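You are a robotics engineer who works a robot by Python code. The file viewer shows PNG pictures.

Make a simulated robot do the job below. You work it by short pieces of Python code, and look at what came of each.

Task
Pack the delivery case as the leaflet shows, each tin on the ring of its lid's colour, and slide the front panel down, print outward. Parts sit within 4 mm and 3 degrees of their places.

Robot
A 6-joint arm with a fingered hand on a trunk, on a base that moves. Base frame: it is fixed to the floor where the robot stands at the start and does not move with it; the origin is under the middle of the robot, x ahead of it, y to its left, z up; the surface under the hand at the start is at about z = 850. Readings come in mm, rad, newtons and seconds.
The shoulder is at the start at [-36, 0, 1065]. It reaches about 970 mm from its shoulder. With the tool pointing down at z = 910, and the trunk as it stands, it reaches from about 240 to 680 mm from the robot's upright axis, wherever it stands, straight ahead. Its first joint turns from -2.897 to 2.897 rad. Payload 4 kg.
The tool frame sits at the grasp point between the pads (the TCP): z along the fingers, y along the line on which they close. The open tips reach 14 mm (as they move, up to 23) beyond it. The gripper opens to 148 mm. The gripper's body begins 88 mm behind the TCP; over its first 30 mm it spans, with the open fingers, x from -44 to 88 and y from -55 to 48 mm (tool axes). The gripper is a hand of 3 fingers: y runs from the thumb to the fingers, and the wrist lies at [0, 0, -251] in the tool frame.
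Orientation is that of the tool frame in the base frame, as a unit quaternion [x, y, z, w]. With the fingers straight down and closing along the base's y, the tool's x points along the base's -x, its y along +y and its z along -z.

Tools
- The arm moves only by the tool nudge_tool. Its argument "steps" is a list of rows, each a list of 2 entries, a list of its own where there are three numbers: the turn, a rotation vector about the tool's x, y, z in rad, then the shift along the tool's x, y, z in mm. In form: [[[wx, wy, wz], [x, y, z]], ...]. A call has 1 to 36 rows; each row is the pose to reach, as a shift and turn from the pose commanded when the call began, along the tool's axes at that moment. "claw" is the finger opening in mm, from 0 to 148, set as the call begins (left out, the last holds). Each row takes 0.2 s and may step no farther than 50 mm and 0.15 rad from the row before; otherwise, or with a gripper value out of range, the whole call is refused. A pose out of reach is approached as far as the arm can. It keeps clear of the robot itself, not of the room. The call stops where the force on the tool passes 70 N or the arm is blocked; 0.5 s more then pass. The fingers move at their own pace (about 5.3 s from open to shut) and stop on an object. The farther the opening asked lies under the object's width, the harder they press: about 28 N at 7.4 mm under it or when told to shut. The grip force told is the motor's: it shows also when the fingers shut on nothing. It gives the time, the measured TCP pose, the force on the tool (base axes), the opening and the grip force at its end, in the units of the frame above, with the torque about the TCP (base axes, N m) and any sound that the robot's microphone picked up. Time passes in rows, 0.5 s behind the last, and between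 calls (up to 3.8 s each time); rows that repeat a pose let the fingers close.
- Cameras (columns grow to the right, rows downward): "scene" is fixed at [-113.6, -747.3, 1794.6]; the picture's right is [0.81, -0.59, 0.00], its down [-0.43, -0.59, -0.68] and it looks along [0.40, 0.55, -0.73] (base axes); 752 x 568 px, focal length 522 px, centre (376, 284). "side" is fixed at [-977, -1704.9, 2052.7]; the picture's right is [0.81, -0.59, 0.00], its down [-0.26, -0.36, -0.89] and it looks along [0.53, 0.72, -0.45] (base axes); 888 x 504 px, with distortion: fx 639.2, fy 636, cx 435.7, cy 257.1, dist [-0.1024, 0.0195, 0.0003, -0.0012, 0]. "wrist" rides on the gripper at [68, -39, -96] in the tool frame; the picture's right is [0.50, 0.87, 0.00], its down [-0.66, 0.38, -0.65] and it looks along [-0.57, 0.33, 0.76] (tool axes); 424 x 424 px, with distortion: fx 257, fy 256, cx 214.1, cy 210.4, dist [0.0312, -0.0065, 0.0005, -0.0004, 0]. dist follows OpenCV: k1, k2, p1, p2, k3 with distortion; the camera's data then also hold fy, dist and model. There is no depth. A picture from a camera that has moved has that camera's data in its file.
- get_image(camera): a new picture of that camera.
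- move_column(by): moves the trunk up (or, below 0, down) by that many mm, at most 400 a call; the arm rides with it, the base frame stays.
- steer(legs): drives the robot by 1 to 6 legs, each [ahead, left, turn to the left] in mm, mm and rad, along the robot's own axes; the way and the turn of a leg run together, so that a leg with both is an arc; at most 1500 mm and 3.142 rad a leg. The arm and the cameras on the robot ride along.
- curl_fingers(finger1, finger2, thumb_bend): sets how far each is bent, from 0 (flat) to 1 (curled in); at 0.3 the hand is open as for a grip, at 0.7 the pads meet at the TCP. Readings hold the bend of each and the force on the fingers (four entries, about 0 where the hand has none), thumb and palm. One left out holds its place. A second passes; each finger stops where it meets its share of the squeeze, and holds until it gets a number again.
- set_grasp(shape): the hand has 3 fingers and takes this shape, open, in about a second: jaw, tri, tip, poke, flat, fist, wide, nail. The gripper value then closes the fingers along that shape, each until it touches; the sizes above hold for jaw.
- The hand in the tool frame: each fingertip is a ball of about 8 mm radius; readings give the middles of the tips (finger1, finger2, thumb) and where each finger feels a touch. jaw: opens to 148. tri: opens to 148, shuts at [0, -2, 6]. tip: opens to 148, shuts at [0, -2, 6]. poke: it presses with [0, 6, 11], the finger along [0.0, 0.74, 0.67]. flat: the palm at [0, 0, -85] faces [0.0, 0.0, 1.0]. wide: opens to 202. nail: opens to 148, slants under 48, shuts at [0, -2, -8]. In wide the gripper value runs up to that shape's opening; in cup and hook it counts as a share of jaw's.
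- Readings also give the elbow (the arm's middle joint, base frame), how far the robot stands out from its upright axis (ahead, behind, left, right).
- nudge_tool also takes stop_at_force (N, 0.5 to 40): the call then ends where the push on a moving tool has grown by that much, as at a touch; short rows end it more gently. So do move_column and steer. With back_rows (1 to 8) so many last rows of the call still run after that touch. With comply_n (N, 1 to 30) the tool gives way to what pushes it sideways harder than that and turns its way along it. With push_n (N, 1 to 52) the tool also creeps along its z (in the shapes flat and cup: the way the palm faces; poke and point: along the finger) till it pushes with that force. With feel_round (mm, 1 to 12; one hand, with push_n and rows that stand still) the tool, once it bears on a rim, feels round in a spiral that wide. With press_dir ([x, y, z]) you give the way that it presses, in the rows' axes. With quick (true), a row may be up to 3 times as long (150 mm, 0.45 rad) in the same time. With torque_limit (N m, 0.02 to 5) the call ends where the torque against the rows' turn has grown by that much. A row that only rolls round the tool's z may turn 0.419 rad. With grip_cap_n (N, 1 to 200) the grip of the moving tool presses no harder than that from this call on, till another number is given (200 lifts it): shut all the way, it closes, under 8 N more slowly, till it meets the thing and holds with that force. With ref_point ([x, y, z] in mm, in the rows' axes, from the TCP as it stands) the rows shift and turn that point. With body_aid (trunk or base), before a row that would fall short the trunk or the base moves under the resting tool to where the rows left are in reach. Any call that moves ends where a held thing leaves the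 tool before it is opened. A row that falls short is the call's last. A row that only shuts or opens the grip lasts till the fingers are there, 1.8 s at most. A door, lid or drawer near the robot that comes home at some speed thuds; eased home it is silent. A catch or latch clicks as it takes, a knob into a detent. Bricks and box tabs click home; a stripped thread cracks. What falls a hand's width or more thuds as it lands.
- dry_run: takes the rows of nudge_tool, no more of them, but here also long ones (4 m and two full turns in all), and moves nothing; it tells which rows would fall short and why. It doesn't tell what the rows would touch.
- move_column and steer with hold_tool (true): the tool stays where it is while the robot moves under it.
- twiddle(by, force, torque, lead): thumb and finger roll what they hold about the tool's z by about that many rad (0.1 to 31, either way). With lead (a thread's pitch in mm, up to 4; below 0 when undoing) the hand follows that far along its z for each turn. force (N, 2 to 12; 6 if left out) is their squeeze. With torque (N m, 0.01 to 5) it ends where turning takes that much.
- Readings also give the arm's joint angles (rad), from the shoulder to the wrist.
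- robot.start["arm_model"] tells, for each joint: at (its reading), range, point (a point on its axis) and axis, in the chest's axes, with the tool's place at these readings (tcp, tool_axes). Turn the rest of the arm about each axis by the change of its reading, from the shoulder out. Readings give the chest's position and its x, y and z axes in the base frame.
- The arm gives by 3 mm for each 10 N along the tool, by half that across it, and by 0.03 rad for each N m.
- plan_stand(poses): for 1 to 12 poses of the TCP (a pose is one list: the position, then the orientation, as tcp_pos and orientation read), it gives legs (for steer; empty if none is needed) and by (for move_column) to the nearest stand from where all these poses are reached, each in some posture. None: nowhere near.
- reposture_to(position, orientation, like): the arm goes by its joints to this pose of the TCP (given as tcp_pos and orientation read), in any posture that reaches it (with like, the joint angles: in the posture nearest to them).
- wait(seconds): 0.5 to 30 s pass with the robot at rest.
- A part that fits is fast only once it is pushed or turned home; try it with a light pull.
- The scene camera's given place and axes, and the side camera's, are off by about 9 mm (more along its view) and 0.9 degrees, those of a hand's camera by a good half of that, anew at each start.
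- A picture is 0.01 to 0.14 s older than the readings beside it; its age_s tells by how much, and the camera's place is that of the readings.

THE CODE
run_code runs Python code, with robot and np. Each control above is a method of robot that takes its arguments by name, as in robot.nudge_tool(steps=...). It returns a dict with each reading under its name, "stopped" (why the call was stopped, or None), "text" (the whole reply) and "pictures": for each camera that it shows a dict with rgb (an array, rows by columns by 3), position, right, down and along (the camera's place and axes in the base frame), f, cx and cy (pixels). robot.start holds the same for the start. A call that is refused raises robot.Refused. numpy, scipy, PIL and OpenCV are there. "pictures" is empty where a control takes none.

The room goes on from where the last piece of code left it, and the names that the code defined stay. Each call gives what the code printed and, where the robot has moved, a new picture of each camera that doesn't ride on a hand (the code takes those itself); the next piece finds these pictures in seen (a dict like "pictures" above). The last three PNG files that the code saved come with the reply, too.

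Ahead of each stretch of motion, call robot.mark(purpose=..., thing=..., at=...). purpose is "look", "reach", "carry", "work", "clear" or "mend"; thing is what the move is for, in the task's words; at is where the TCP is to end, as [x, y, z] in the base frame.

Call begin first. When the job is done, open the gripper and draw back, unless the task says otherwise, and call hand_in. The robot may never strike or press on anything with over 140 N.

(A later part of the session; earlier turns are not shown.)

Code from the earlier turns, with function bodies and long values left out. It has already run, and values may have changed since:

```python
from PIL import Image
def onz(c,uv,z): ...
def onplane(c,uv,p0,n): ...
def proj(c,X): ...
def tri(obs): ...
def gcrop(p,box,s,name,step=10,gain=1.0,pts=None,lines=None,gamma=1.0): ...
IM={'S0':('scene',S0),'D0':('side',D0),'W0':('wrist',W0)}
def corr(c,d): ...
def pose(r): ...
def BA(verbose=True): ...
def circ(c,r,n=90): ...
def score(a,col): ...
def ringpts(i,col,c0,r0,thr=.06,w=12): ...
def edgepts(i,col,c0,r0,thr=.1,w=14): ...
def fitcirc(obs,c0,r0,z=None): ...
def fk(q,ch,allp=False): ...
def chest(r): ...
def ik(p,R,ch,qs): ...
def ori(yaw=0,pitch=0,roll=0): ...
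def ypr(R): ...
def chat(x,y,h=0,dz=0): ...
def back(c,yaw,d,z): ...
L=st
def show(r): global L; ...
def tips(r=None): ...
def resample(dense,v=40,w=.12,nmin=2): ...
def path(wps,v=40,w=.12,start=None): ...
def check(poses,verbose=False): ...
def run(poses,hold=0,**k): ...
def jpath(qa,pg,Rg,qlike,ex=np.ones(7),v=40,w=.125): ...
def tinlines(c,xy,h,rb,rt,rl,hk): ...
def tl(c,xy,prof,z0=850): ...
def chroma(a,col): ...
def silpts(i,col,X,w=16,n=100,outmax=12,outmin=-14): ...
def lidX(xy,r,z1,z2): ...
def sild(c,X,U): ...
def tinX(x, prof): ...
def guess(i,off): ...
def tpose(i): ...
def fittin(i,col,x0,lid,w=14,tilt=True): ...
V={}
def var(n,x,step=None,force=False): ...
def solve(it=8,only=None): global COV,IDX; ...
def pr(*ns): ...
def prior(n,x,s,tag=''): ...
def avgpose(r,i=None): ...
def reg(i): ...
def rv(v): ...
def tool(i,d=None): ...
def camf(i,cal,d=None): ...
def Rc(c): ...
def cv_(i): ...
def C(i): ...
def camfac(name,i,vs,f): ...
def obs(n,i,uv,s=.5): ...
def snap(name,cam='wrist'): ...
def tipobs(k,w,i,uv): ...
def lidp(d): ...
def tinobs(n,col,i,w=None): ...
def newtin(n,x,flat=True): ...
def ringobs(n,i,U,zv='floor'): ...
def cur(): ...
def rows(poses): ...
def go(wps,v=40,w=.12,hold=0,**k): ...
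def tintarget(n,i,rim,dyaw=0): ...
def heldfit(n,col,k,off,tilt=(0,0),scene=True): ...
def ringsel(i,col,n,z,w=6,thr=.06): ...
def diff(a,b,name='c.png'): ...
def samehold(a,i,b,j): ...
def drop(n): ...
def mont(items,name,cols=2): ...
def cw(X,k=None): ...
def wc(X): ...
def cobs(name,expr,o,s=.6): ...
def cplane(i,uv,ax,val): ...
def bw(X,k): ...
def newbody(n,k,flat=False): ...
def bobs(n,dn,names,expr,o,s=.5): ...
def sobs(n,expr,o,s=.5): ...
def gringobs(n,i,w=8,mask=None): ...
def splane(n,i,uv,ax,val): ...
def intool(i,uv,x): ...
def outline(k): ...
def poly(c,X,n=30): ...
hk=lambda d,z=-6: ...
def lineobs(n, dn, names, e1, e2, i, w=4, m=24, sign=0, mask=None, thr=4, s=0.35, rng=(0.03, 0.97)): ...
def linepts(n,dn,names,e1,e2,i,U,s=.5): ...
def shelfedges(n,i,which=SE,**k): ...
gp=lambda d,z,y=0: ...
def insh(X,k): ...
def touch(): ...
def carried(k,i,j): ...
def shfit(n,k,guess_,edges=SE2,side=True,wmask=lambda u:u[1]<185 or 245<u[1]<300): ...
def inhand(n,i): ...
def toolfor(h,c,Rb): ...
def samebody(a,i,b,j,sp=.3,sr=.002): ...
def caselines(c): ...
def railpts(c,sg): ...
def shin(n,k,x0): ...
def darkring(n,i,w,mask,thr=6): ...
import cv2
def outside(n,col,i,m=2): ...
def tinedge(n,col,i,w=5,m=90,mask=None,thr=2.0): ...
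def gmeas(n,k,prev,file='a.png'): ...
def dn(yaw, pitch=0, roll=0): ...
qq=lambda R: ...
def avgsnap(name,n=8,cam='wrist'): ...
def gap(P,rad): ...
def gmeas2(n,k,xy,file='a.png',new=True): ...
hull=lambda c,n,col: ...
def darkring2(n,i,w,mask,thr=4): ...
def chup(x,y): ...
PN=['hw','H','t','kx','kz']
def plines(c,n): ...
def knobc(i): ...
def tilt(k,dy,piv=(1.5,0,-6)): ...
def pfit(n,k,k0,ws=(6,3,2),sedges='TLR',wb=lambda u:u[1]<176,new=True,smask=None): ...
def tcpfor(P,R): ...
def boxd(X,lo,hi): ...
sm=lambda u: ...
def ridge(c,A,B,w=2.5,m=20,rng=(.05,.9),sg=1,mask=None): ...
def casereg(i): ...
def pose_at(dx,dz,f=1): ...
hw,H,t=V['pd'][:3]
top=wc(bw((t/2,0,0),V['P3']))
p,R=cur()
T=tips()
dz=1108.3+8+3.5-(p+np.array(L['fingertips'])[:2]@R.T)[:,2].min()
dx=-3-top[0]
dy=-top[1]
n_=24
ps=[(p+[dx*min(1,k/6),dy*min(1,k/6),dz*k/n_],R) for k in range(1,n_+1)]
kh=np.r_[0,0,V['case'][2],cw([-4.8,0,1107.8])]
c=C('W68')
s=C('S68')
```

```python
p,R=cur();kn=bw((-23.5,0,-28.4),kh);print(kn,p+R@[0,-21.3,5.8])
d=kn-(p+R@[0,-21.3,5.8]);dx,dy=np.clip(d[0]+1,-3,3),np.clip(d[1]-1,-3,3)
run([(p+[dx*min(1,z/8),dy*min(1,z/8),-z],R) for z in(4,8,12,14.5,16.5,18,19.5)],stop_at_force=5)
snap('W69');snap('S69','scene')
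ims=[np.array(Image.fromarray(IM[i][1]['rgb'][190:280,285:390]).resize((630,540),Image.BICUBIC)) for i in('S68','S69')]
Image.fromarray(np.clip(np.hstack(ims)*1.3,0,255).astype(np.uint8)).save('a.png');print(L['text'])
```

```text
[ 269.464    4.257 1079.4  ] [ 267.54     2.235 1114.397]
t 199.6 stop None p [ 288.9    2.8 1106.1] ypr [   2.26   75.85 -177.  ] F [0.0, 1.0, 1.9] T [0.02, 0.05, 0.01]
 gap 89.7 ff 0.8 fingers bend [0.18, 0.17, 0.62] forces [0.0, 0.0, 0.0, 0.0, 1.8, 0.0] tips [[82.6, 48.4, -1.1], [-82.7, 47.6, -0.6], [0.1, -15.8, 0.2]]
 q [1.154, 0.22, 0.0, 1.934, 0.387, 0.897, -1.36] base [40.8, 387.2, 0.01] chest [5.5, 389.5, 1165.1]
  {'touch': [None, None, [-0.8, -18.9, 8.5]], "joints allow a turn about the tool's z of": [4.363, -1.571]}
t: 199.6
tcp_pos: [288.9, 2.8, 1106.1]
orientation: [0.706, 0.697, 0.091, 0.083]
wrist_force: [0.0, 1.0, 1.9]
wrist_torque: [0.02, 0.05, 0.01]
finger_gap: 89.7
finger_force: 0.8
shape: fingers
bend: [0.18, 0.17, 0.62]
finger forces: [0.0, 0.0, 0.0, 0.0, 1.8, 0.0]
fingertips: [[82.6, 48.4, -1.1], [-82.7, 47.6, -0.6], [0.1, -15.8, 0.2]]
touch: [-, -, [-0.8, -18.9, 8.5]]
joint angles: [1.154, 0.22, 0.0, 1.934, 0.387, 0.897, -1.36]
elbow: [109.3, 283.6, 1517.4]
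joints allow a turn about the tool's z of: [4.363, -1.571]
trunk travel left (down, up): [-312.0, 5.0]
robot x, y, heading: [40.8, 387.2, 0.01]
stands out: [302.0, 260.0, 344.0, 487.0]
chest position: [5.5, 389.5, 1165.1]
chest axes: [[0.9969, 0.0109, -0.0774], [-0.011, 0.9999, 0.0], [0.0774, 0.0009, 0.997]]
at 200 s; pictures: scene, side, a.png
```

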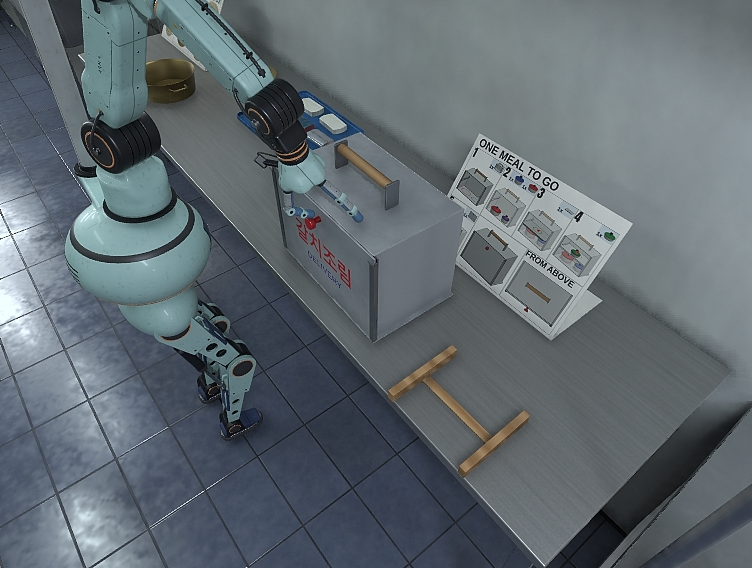

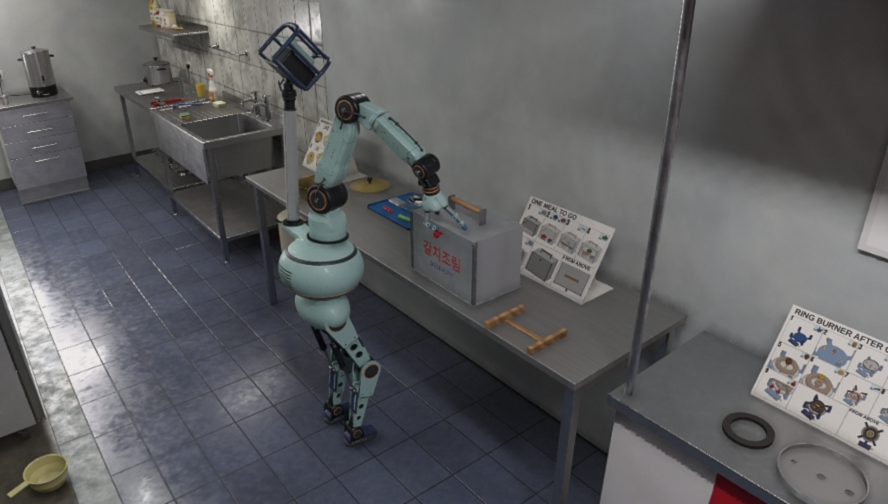

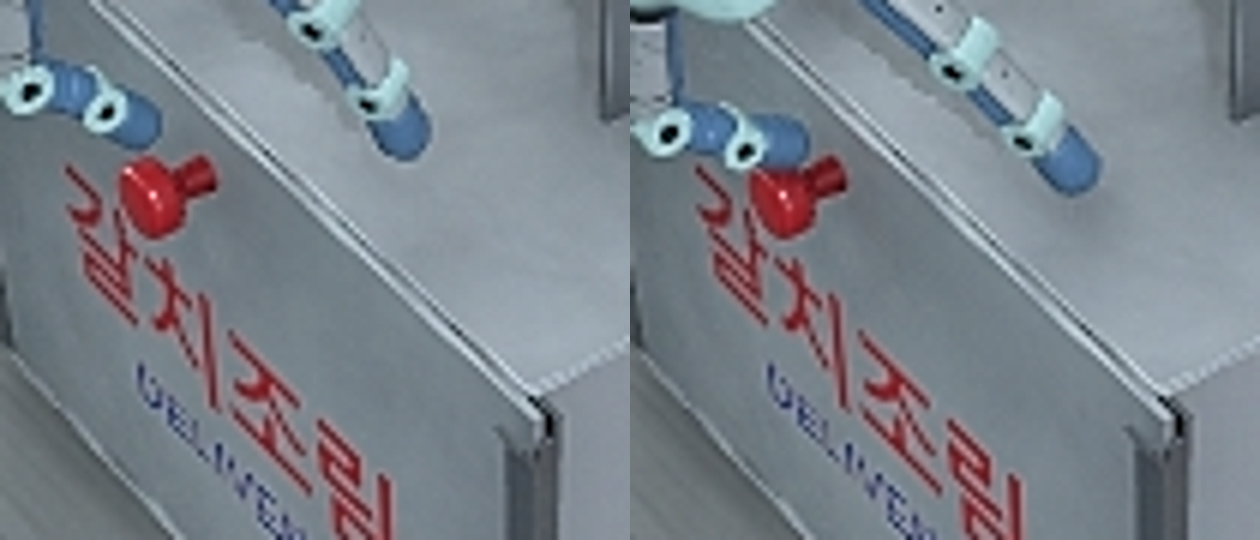

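```python
p,R=cur()
robot.mark(purpose='clear',thing='front panel',at=[205.,3.,1256.])
ps=path([(p+[-4,0,45],R),(p+[-84,0,150],R)],26,.1,(p,R));check(ps)
t_=robot.dry_run(steps=rows(ps))['text'];print(t_);assert t_.startswith('every row')
try: run(ps,claw=170)
except robot.Refused as e:
    print(e);run(ps,claw=148)
```

```text
rows 9 ikerr 0.0 qmin [ 1.157  0.038  0.     1.728  0.33   0.922 -1.423] qmax [ 1.375  0.207  0.     1.92   0.379  1.33  -1.319]
every row is in reach
fingertips at the last pose, as now bent (base frame): [[252.0, 86.0, 1271.0], [250.0, -80.0, 1269.0], [190.0, 4.0, 1253.0]]
t 201.9 stop None p [ 205.2    4.2 1257.1] ypr [   1.95   75.93 -177.32] F [0.7, 0.6, -0.6] T [0.02, 0.02, -0.01]
 gap 170.0 ff 0.0 wide bend [0.21, 0.21, 0.11] forces [0.0, 0.0, 0.0, 0.0, 0.0, 0.1] tips [[81.1, 46.8, -1.5], [-79.6, 45.3, -1.0], [-0.7, -93.2, -1.0]]
 q [1.372, 0.033, 0.0, 1.735, 0.33, 1.325, -1.421] base [40.8, 387.2, 0.01] chest [5.5, 389.5, 1165.1]
  {"joints allow a turn about the tool's z of": [4.363, -1.571]}
at 202 s; pictures: scene, side
```

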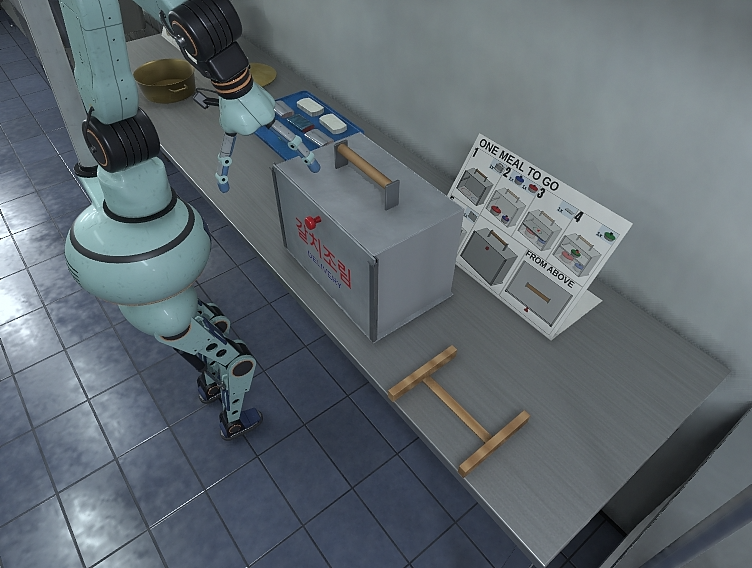

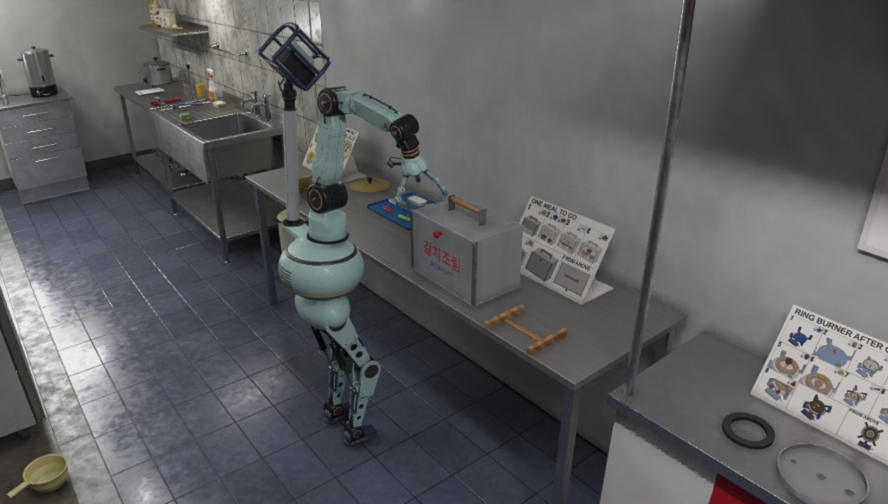

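```python
snap('W70');snap('S70','scene');snap('D70','side');avgsnap('S70',4,'scene')
s=C('S70');c=C('W70')
gcrop(s,(255,130,470,350),5,'a.png',gain=1.3,lines=plines(s,kh),step=20)
a=IM['S0'][1]['rgb'];b=IM['S70'][1]['rgb']
Image.fromarray(np.hstack([a,b])).save('b.png')
gcrop(c,(0,0,424,424),2,'c.png',step=40,gain=1.2,lines=plines(c,kh))
newbody('P9',kh)
bobs('P9','pd',PN,'(-kx,0,-kz)',{'W68':(175.7,148.5),'S68':(309.8,222.3)},.7)
bobs('P9','pd',PN,'(0,-hw,0)',{'W68':(125.5,332.5)},.7)
for w in(3,2):
    lineobs('P9','pd',PN,'(0,hw,0)','(0,-hw,0)','W68',w=w,m=50,sign=1,thr=2);lineobs('P9','pd',PN,'(0,hw,-H)','(0,-hw,-H)','W68',w=w,m=40,sign=-1,thr=2)
    lineobs('P9','pd',PN,'(0,hw,0)','(0,-hw,0)','S70',w=1.5,sign=1,s=.6);lineobs('P9','pd',PN,'(0,hw,-H)','(0,-hw,-H)','S70',w=1.5,sign=-1,s=.6)
    solve(only=['P9','TW68'])
hw,H,t=V['pd'][:3];print(np.degrees(V['P9'][:3]),np.round(wc(bw([(t/2,hw,-H),(t/2,-hw,-H),(t/2,0,0)],V['P9'])),1))
f=lambda im,box:cv2.cvtColor(im[box[1]:box[3],box[0]:box[2]],cv2.COLOR_RGB2GRAY).astype(np.float32)
for nm,box in(('case',(380,170,470,340)),('pot',(125,50,205,110)),('lid',(210,55,285,95)),('tray',(235,85,345,140)),('leaflet',(470,130,640,345)),('card',(150,0,250,60))):
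    A_,B_=f(a,box),f(b,box);print(nm,np.round(cv2.phaseCorrelate(A_,B_,cv2.createHanningWindow(A_.shape[::-1],cv2.CV_32F))[0],2))
```

```text
frame diff 0.7993363550094895
cost 7.9
cost 8.4
[-0.093 -0.004  1.09 ] [[  -2.9  187.9  856.3]
 [  -3.7 -191.6  857. ]
 [  -3.3   -1.4 1107.8]]
case [-0.04  0.06]
pot [ 10.47 -17.09]
lid [-12.46  -2.09]
tray [-0.    0.05]
leaflet [ 0. -0.]
card [-23.67  -5.88]
at 202 s; pictures: a.png, b.png, c.png
```

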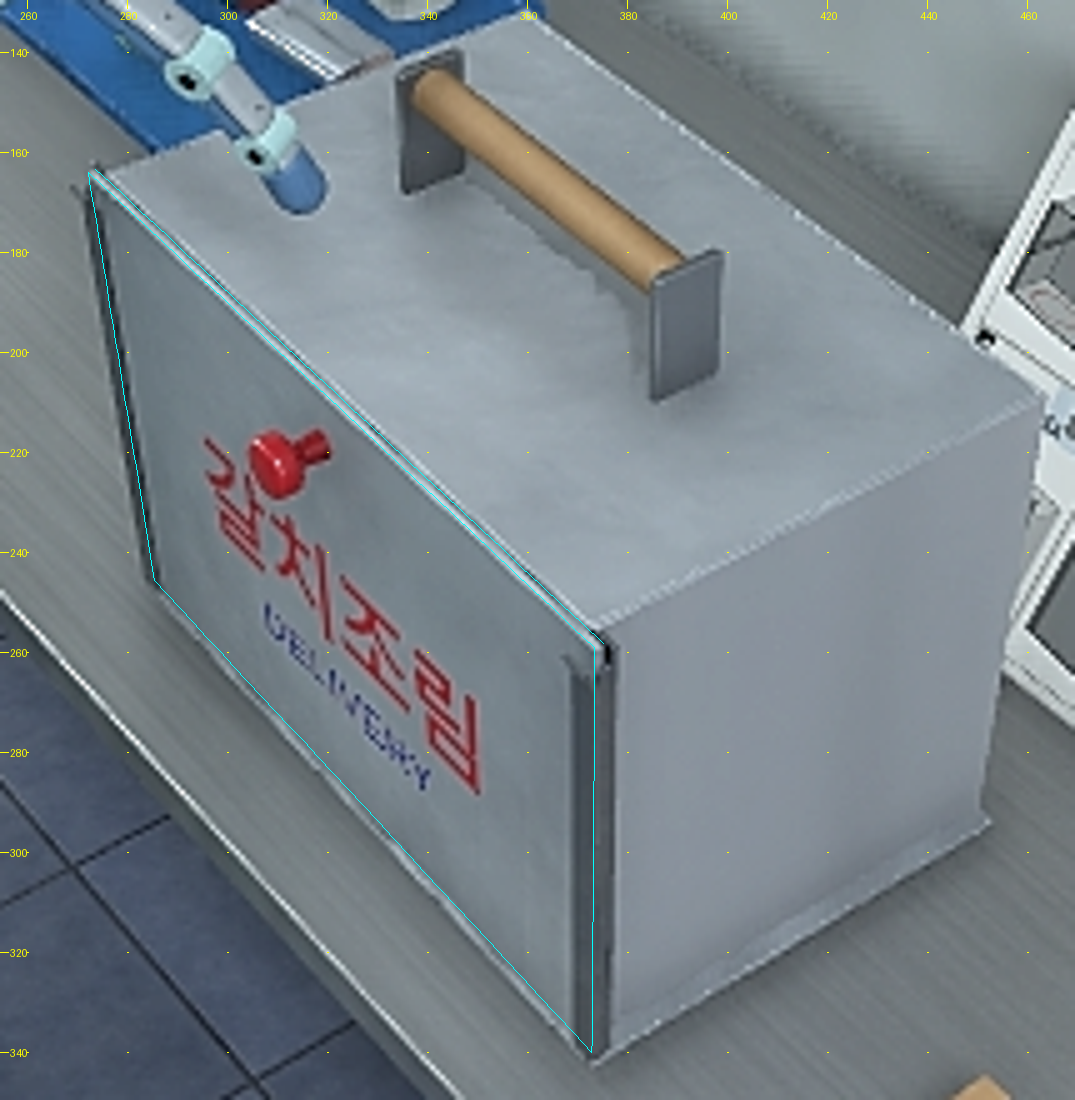

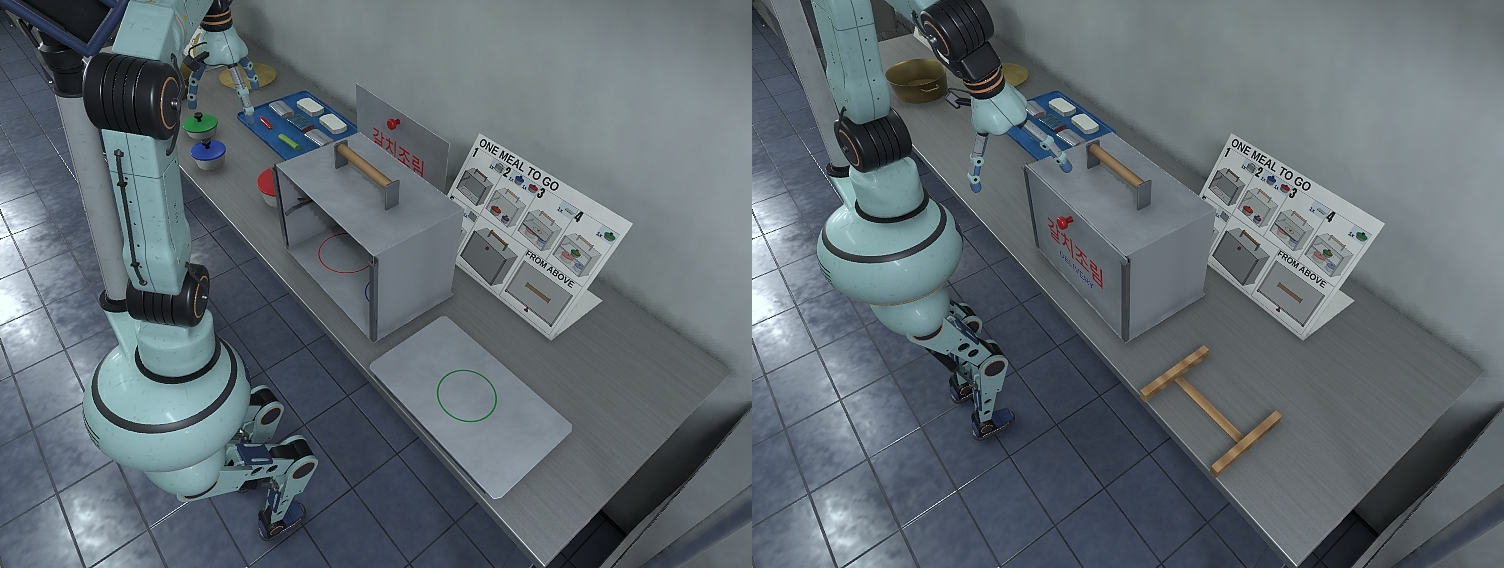

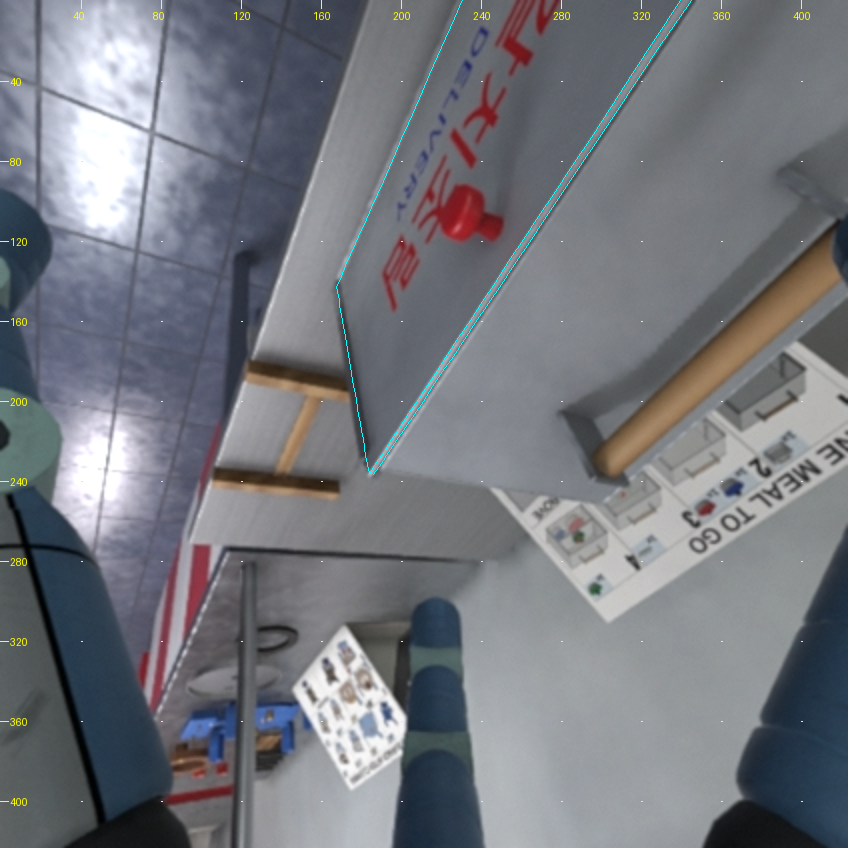

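```python
print([k for k in IM if k[0]=='D'])
ims=[np.array(Image.fromarray(IM[i][1]['rgb'][110:360,240:620]).resize((760,500),Image.BICUBIC)) for i in('D0','D70')]
Image.fromarray(np.clip(np.hstack(ims)*1.3,0,255).astype(np.uint8)).save('a.png')
ims=[np.array(Image.fromarray(IM[i][1]['rgb'][0:170,110:370]).resize((520,340),Image.BICUBIC)) for i in('S0','S2','S55')]
Image.fromarray(np.hstack(ims)).save('b.png')
```

```text
['D0', 'D1', 'D2', 'D9', 'D10', 'D12', 'D21', 'D22', 'D26', 'D32', 'D33', 'D34', 'D35', 'D36', 'D37', 'D38', 'D39', 'D44', 'D51', 'D54', 'D55', 'D56', 'D65', 'D66', 'D67', 'D68', 'D70']
at 202 s; pictures: a.png, b.png
```

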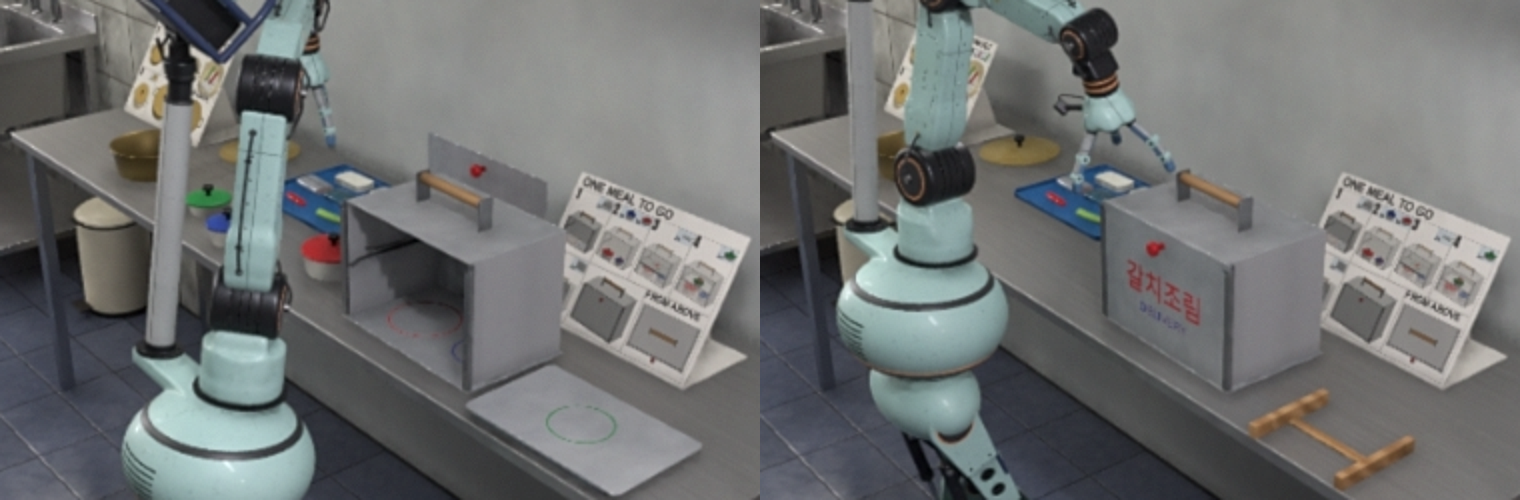

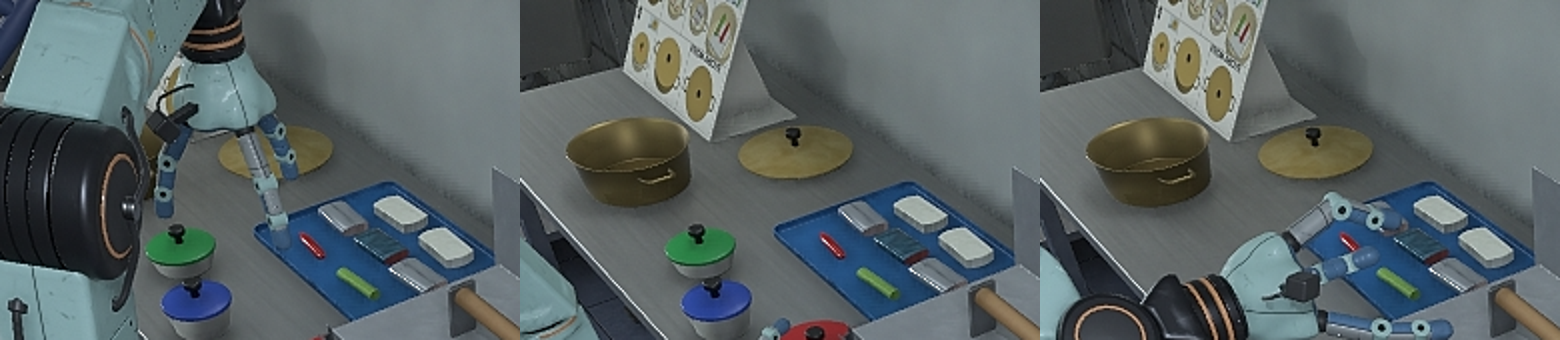

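Request:
hand_in()

```text
Handed in.
```

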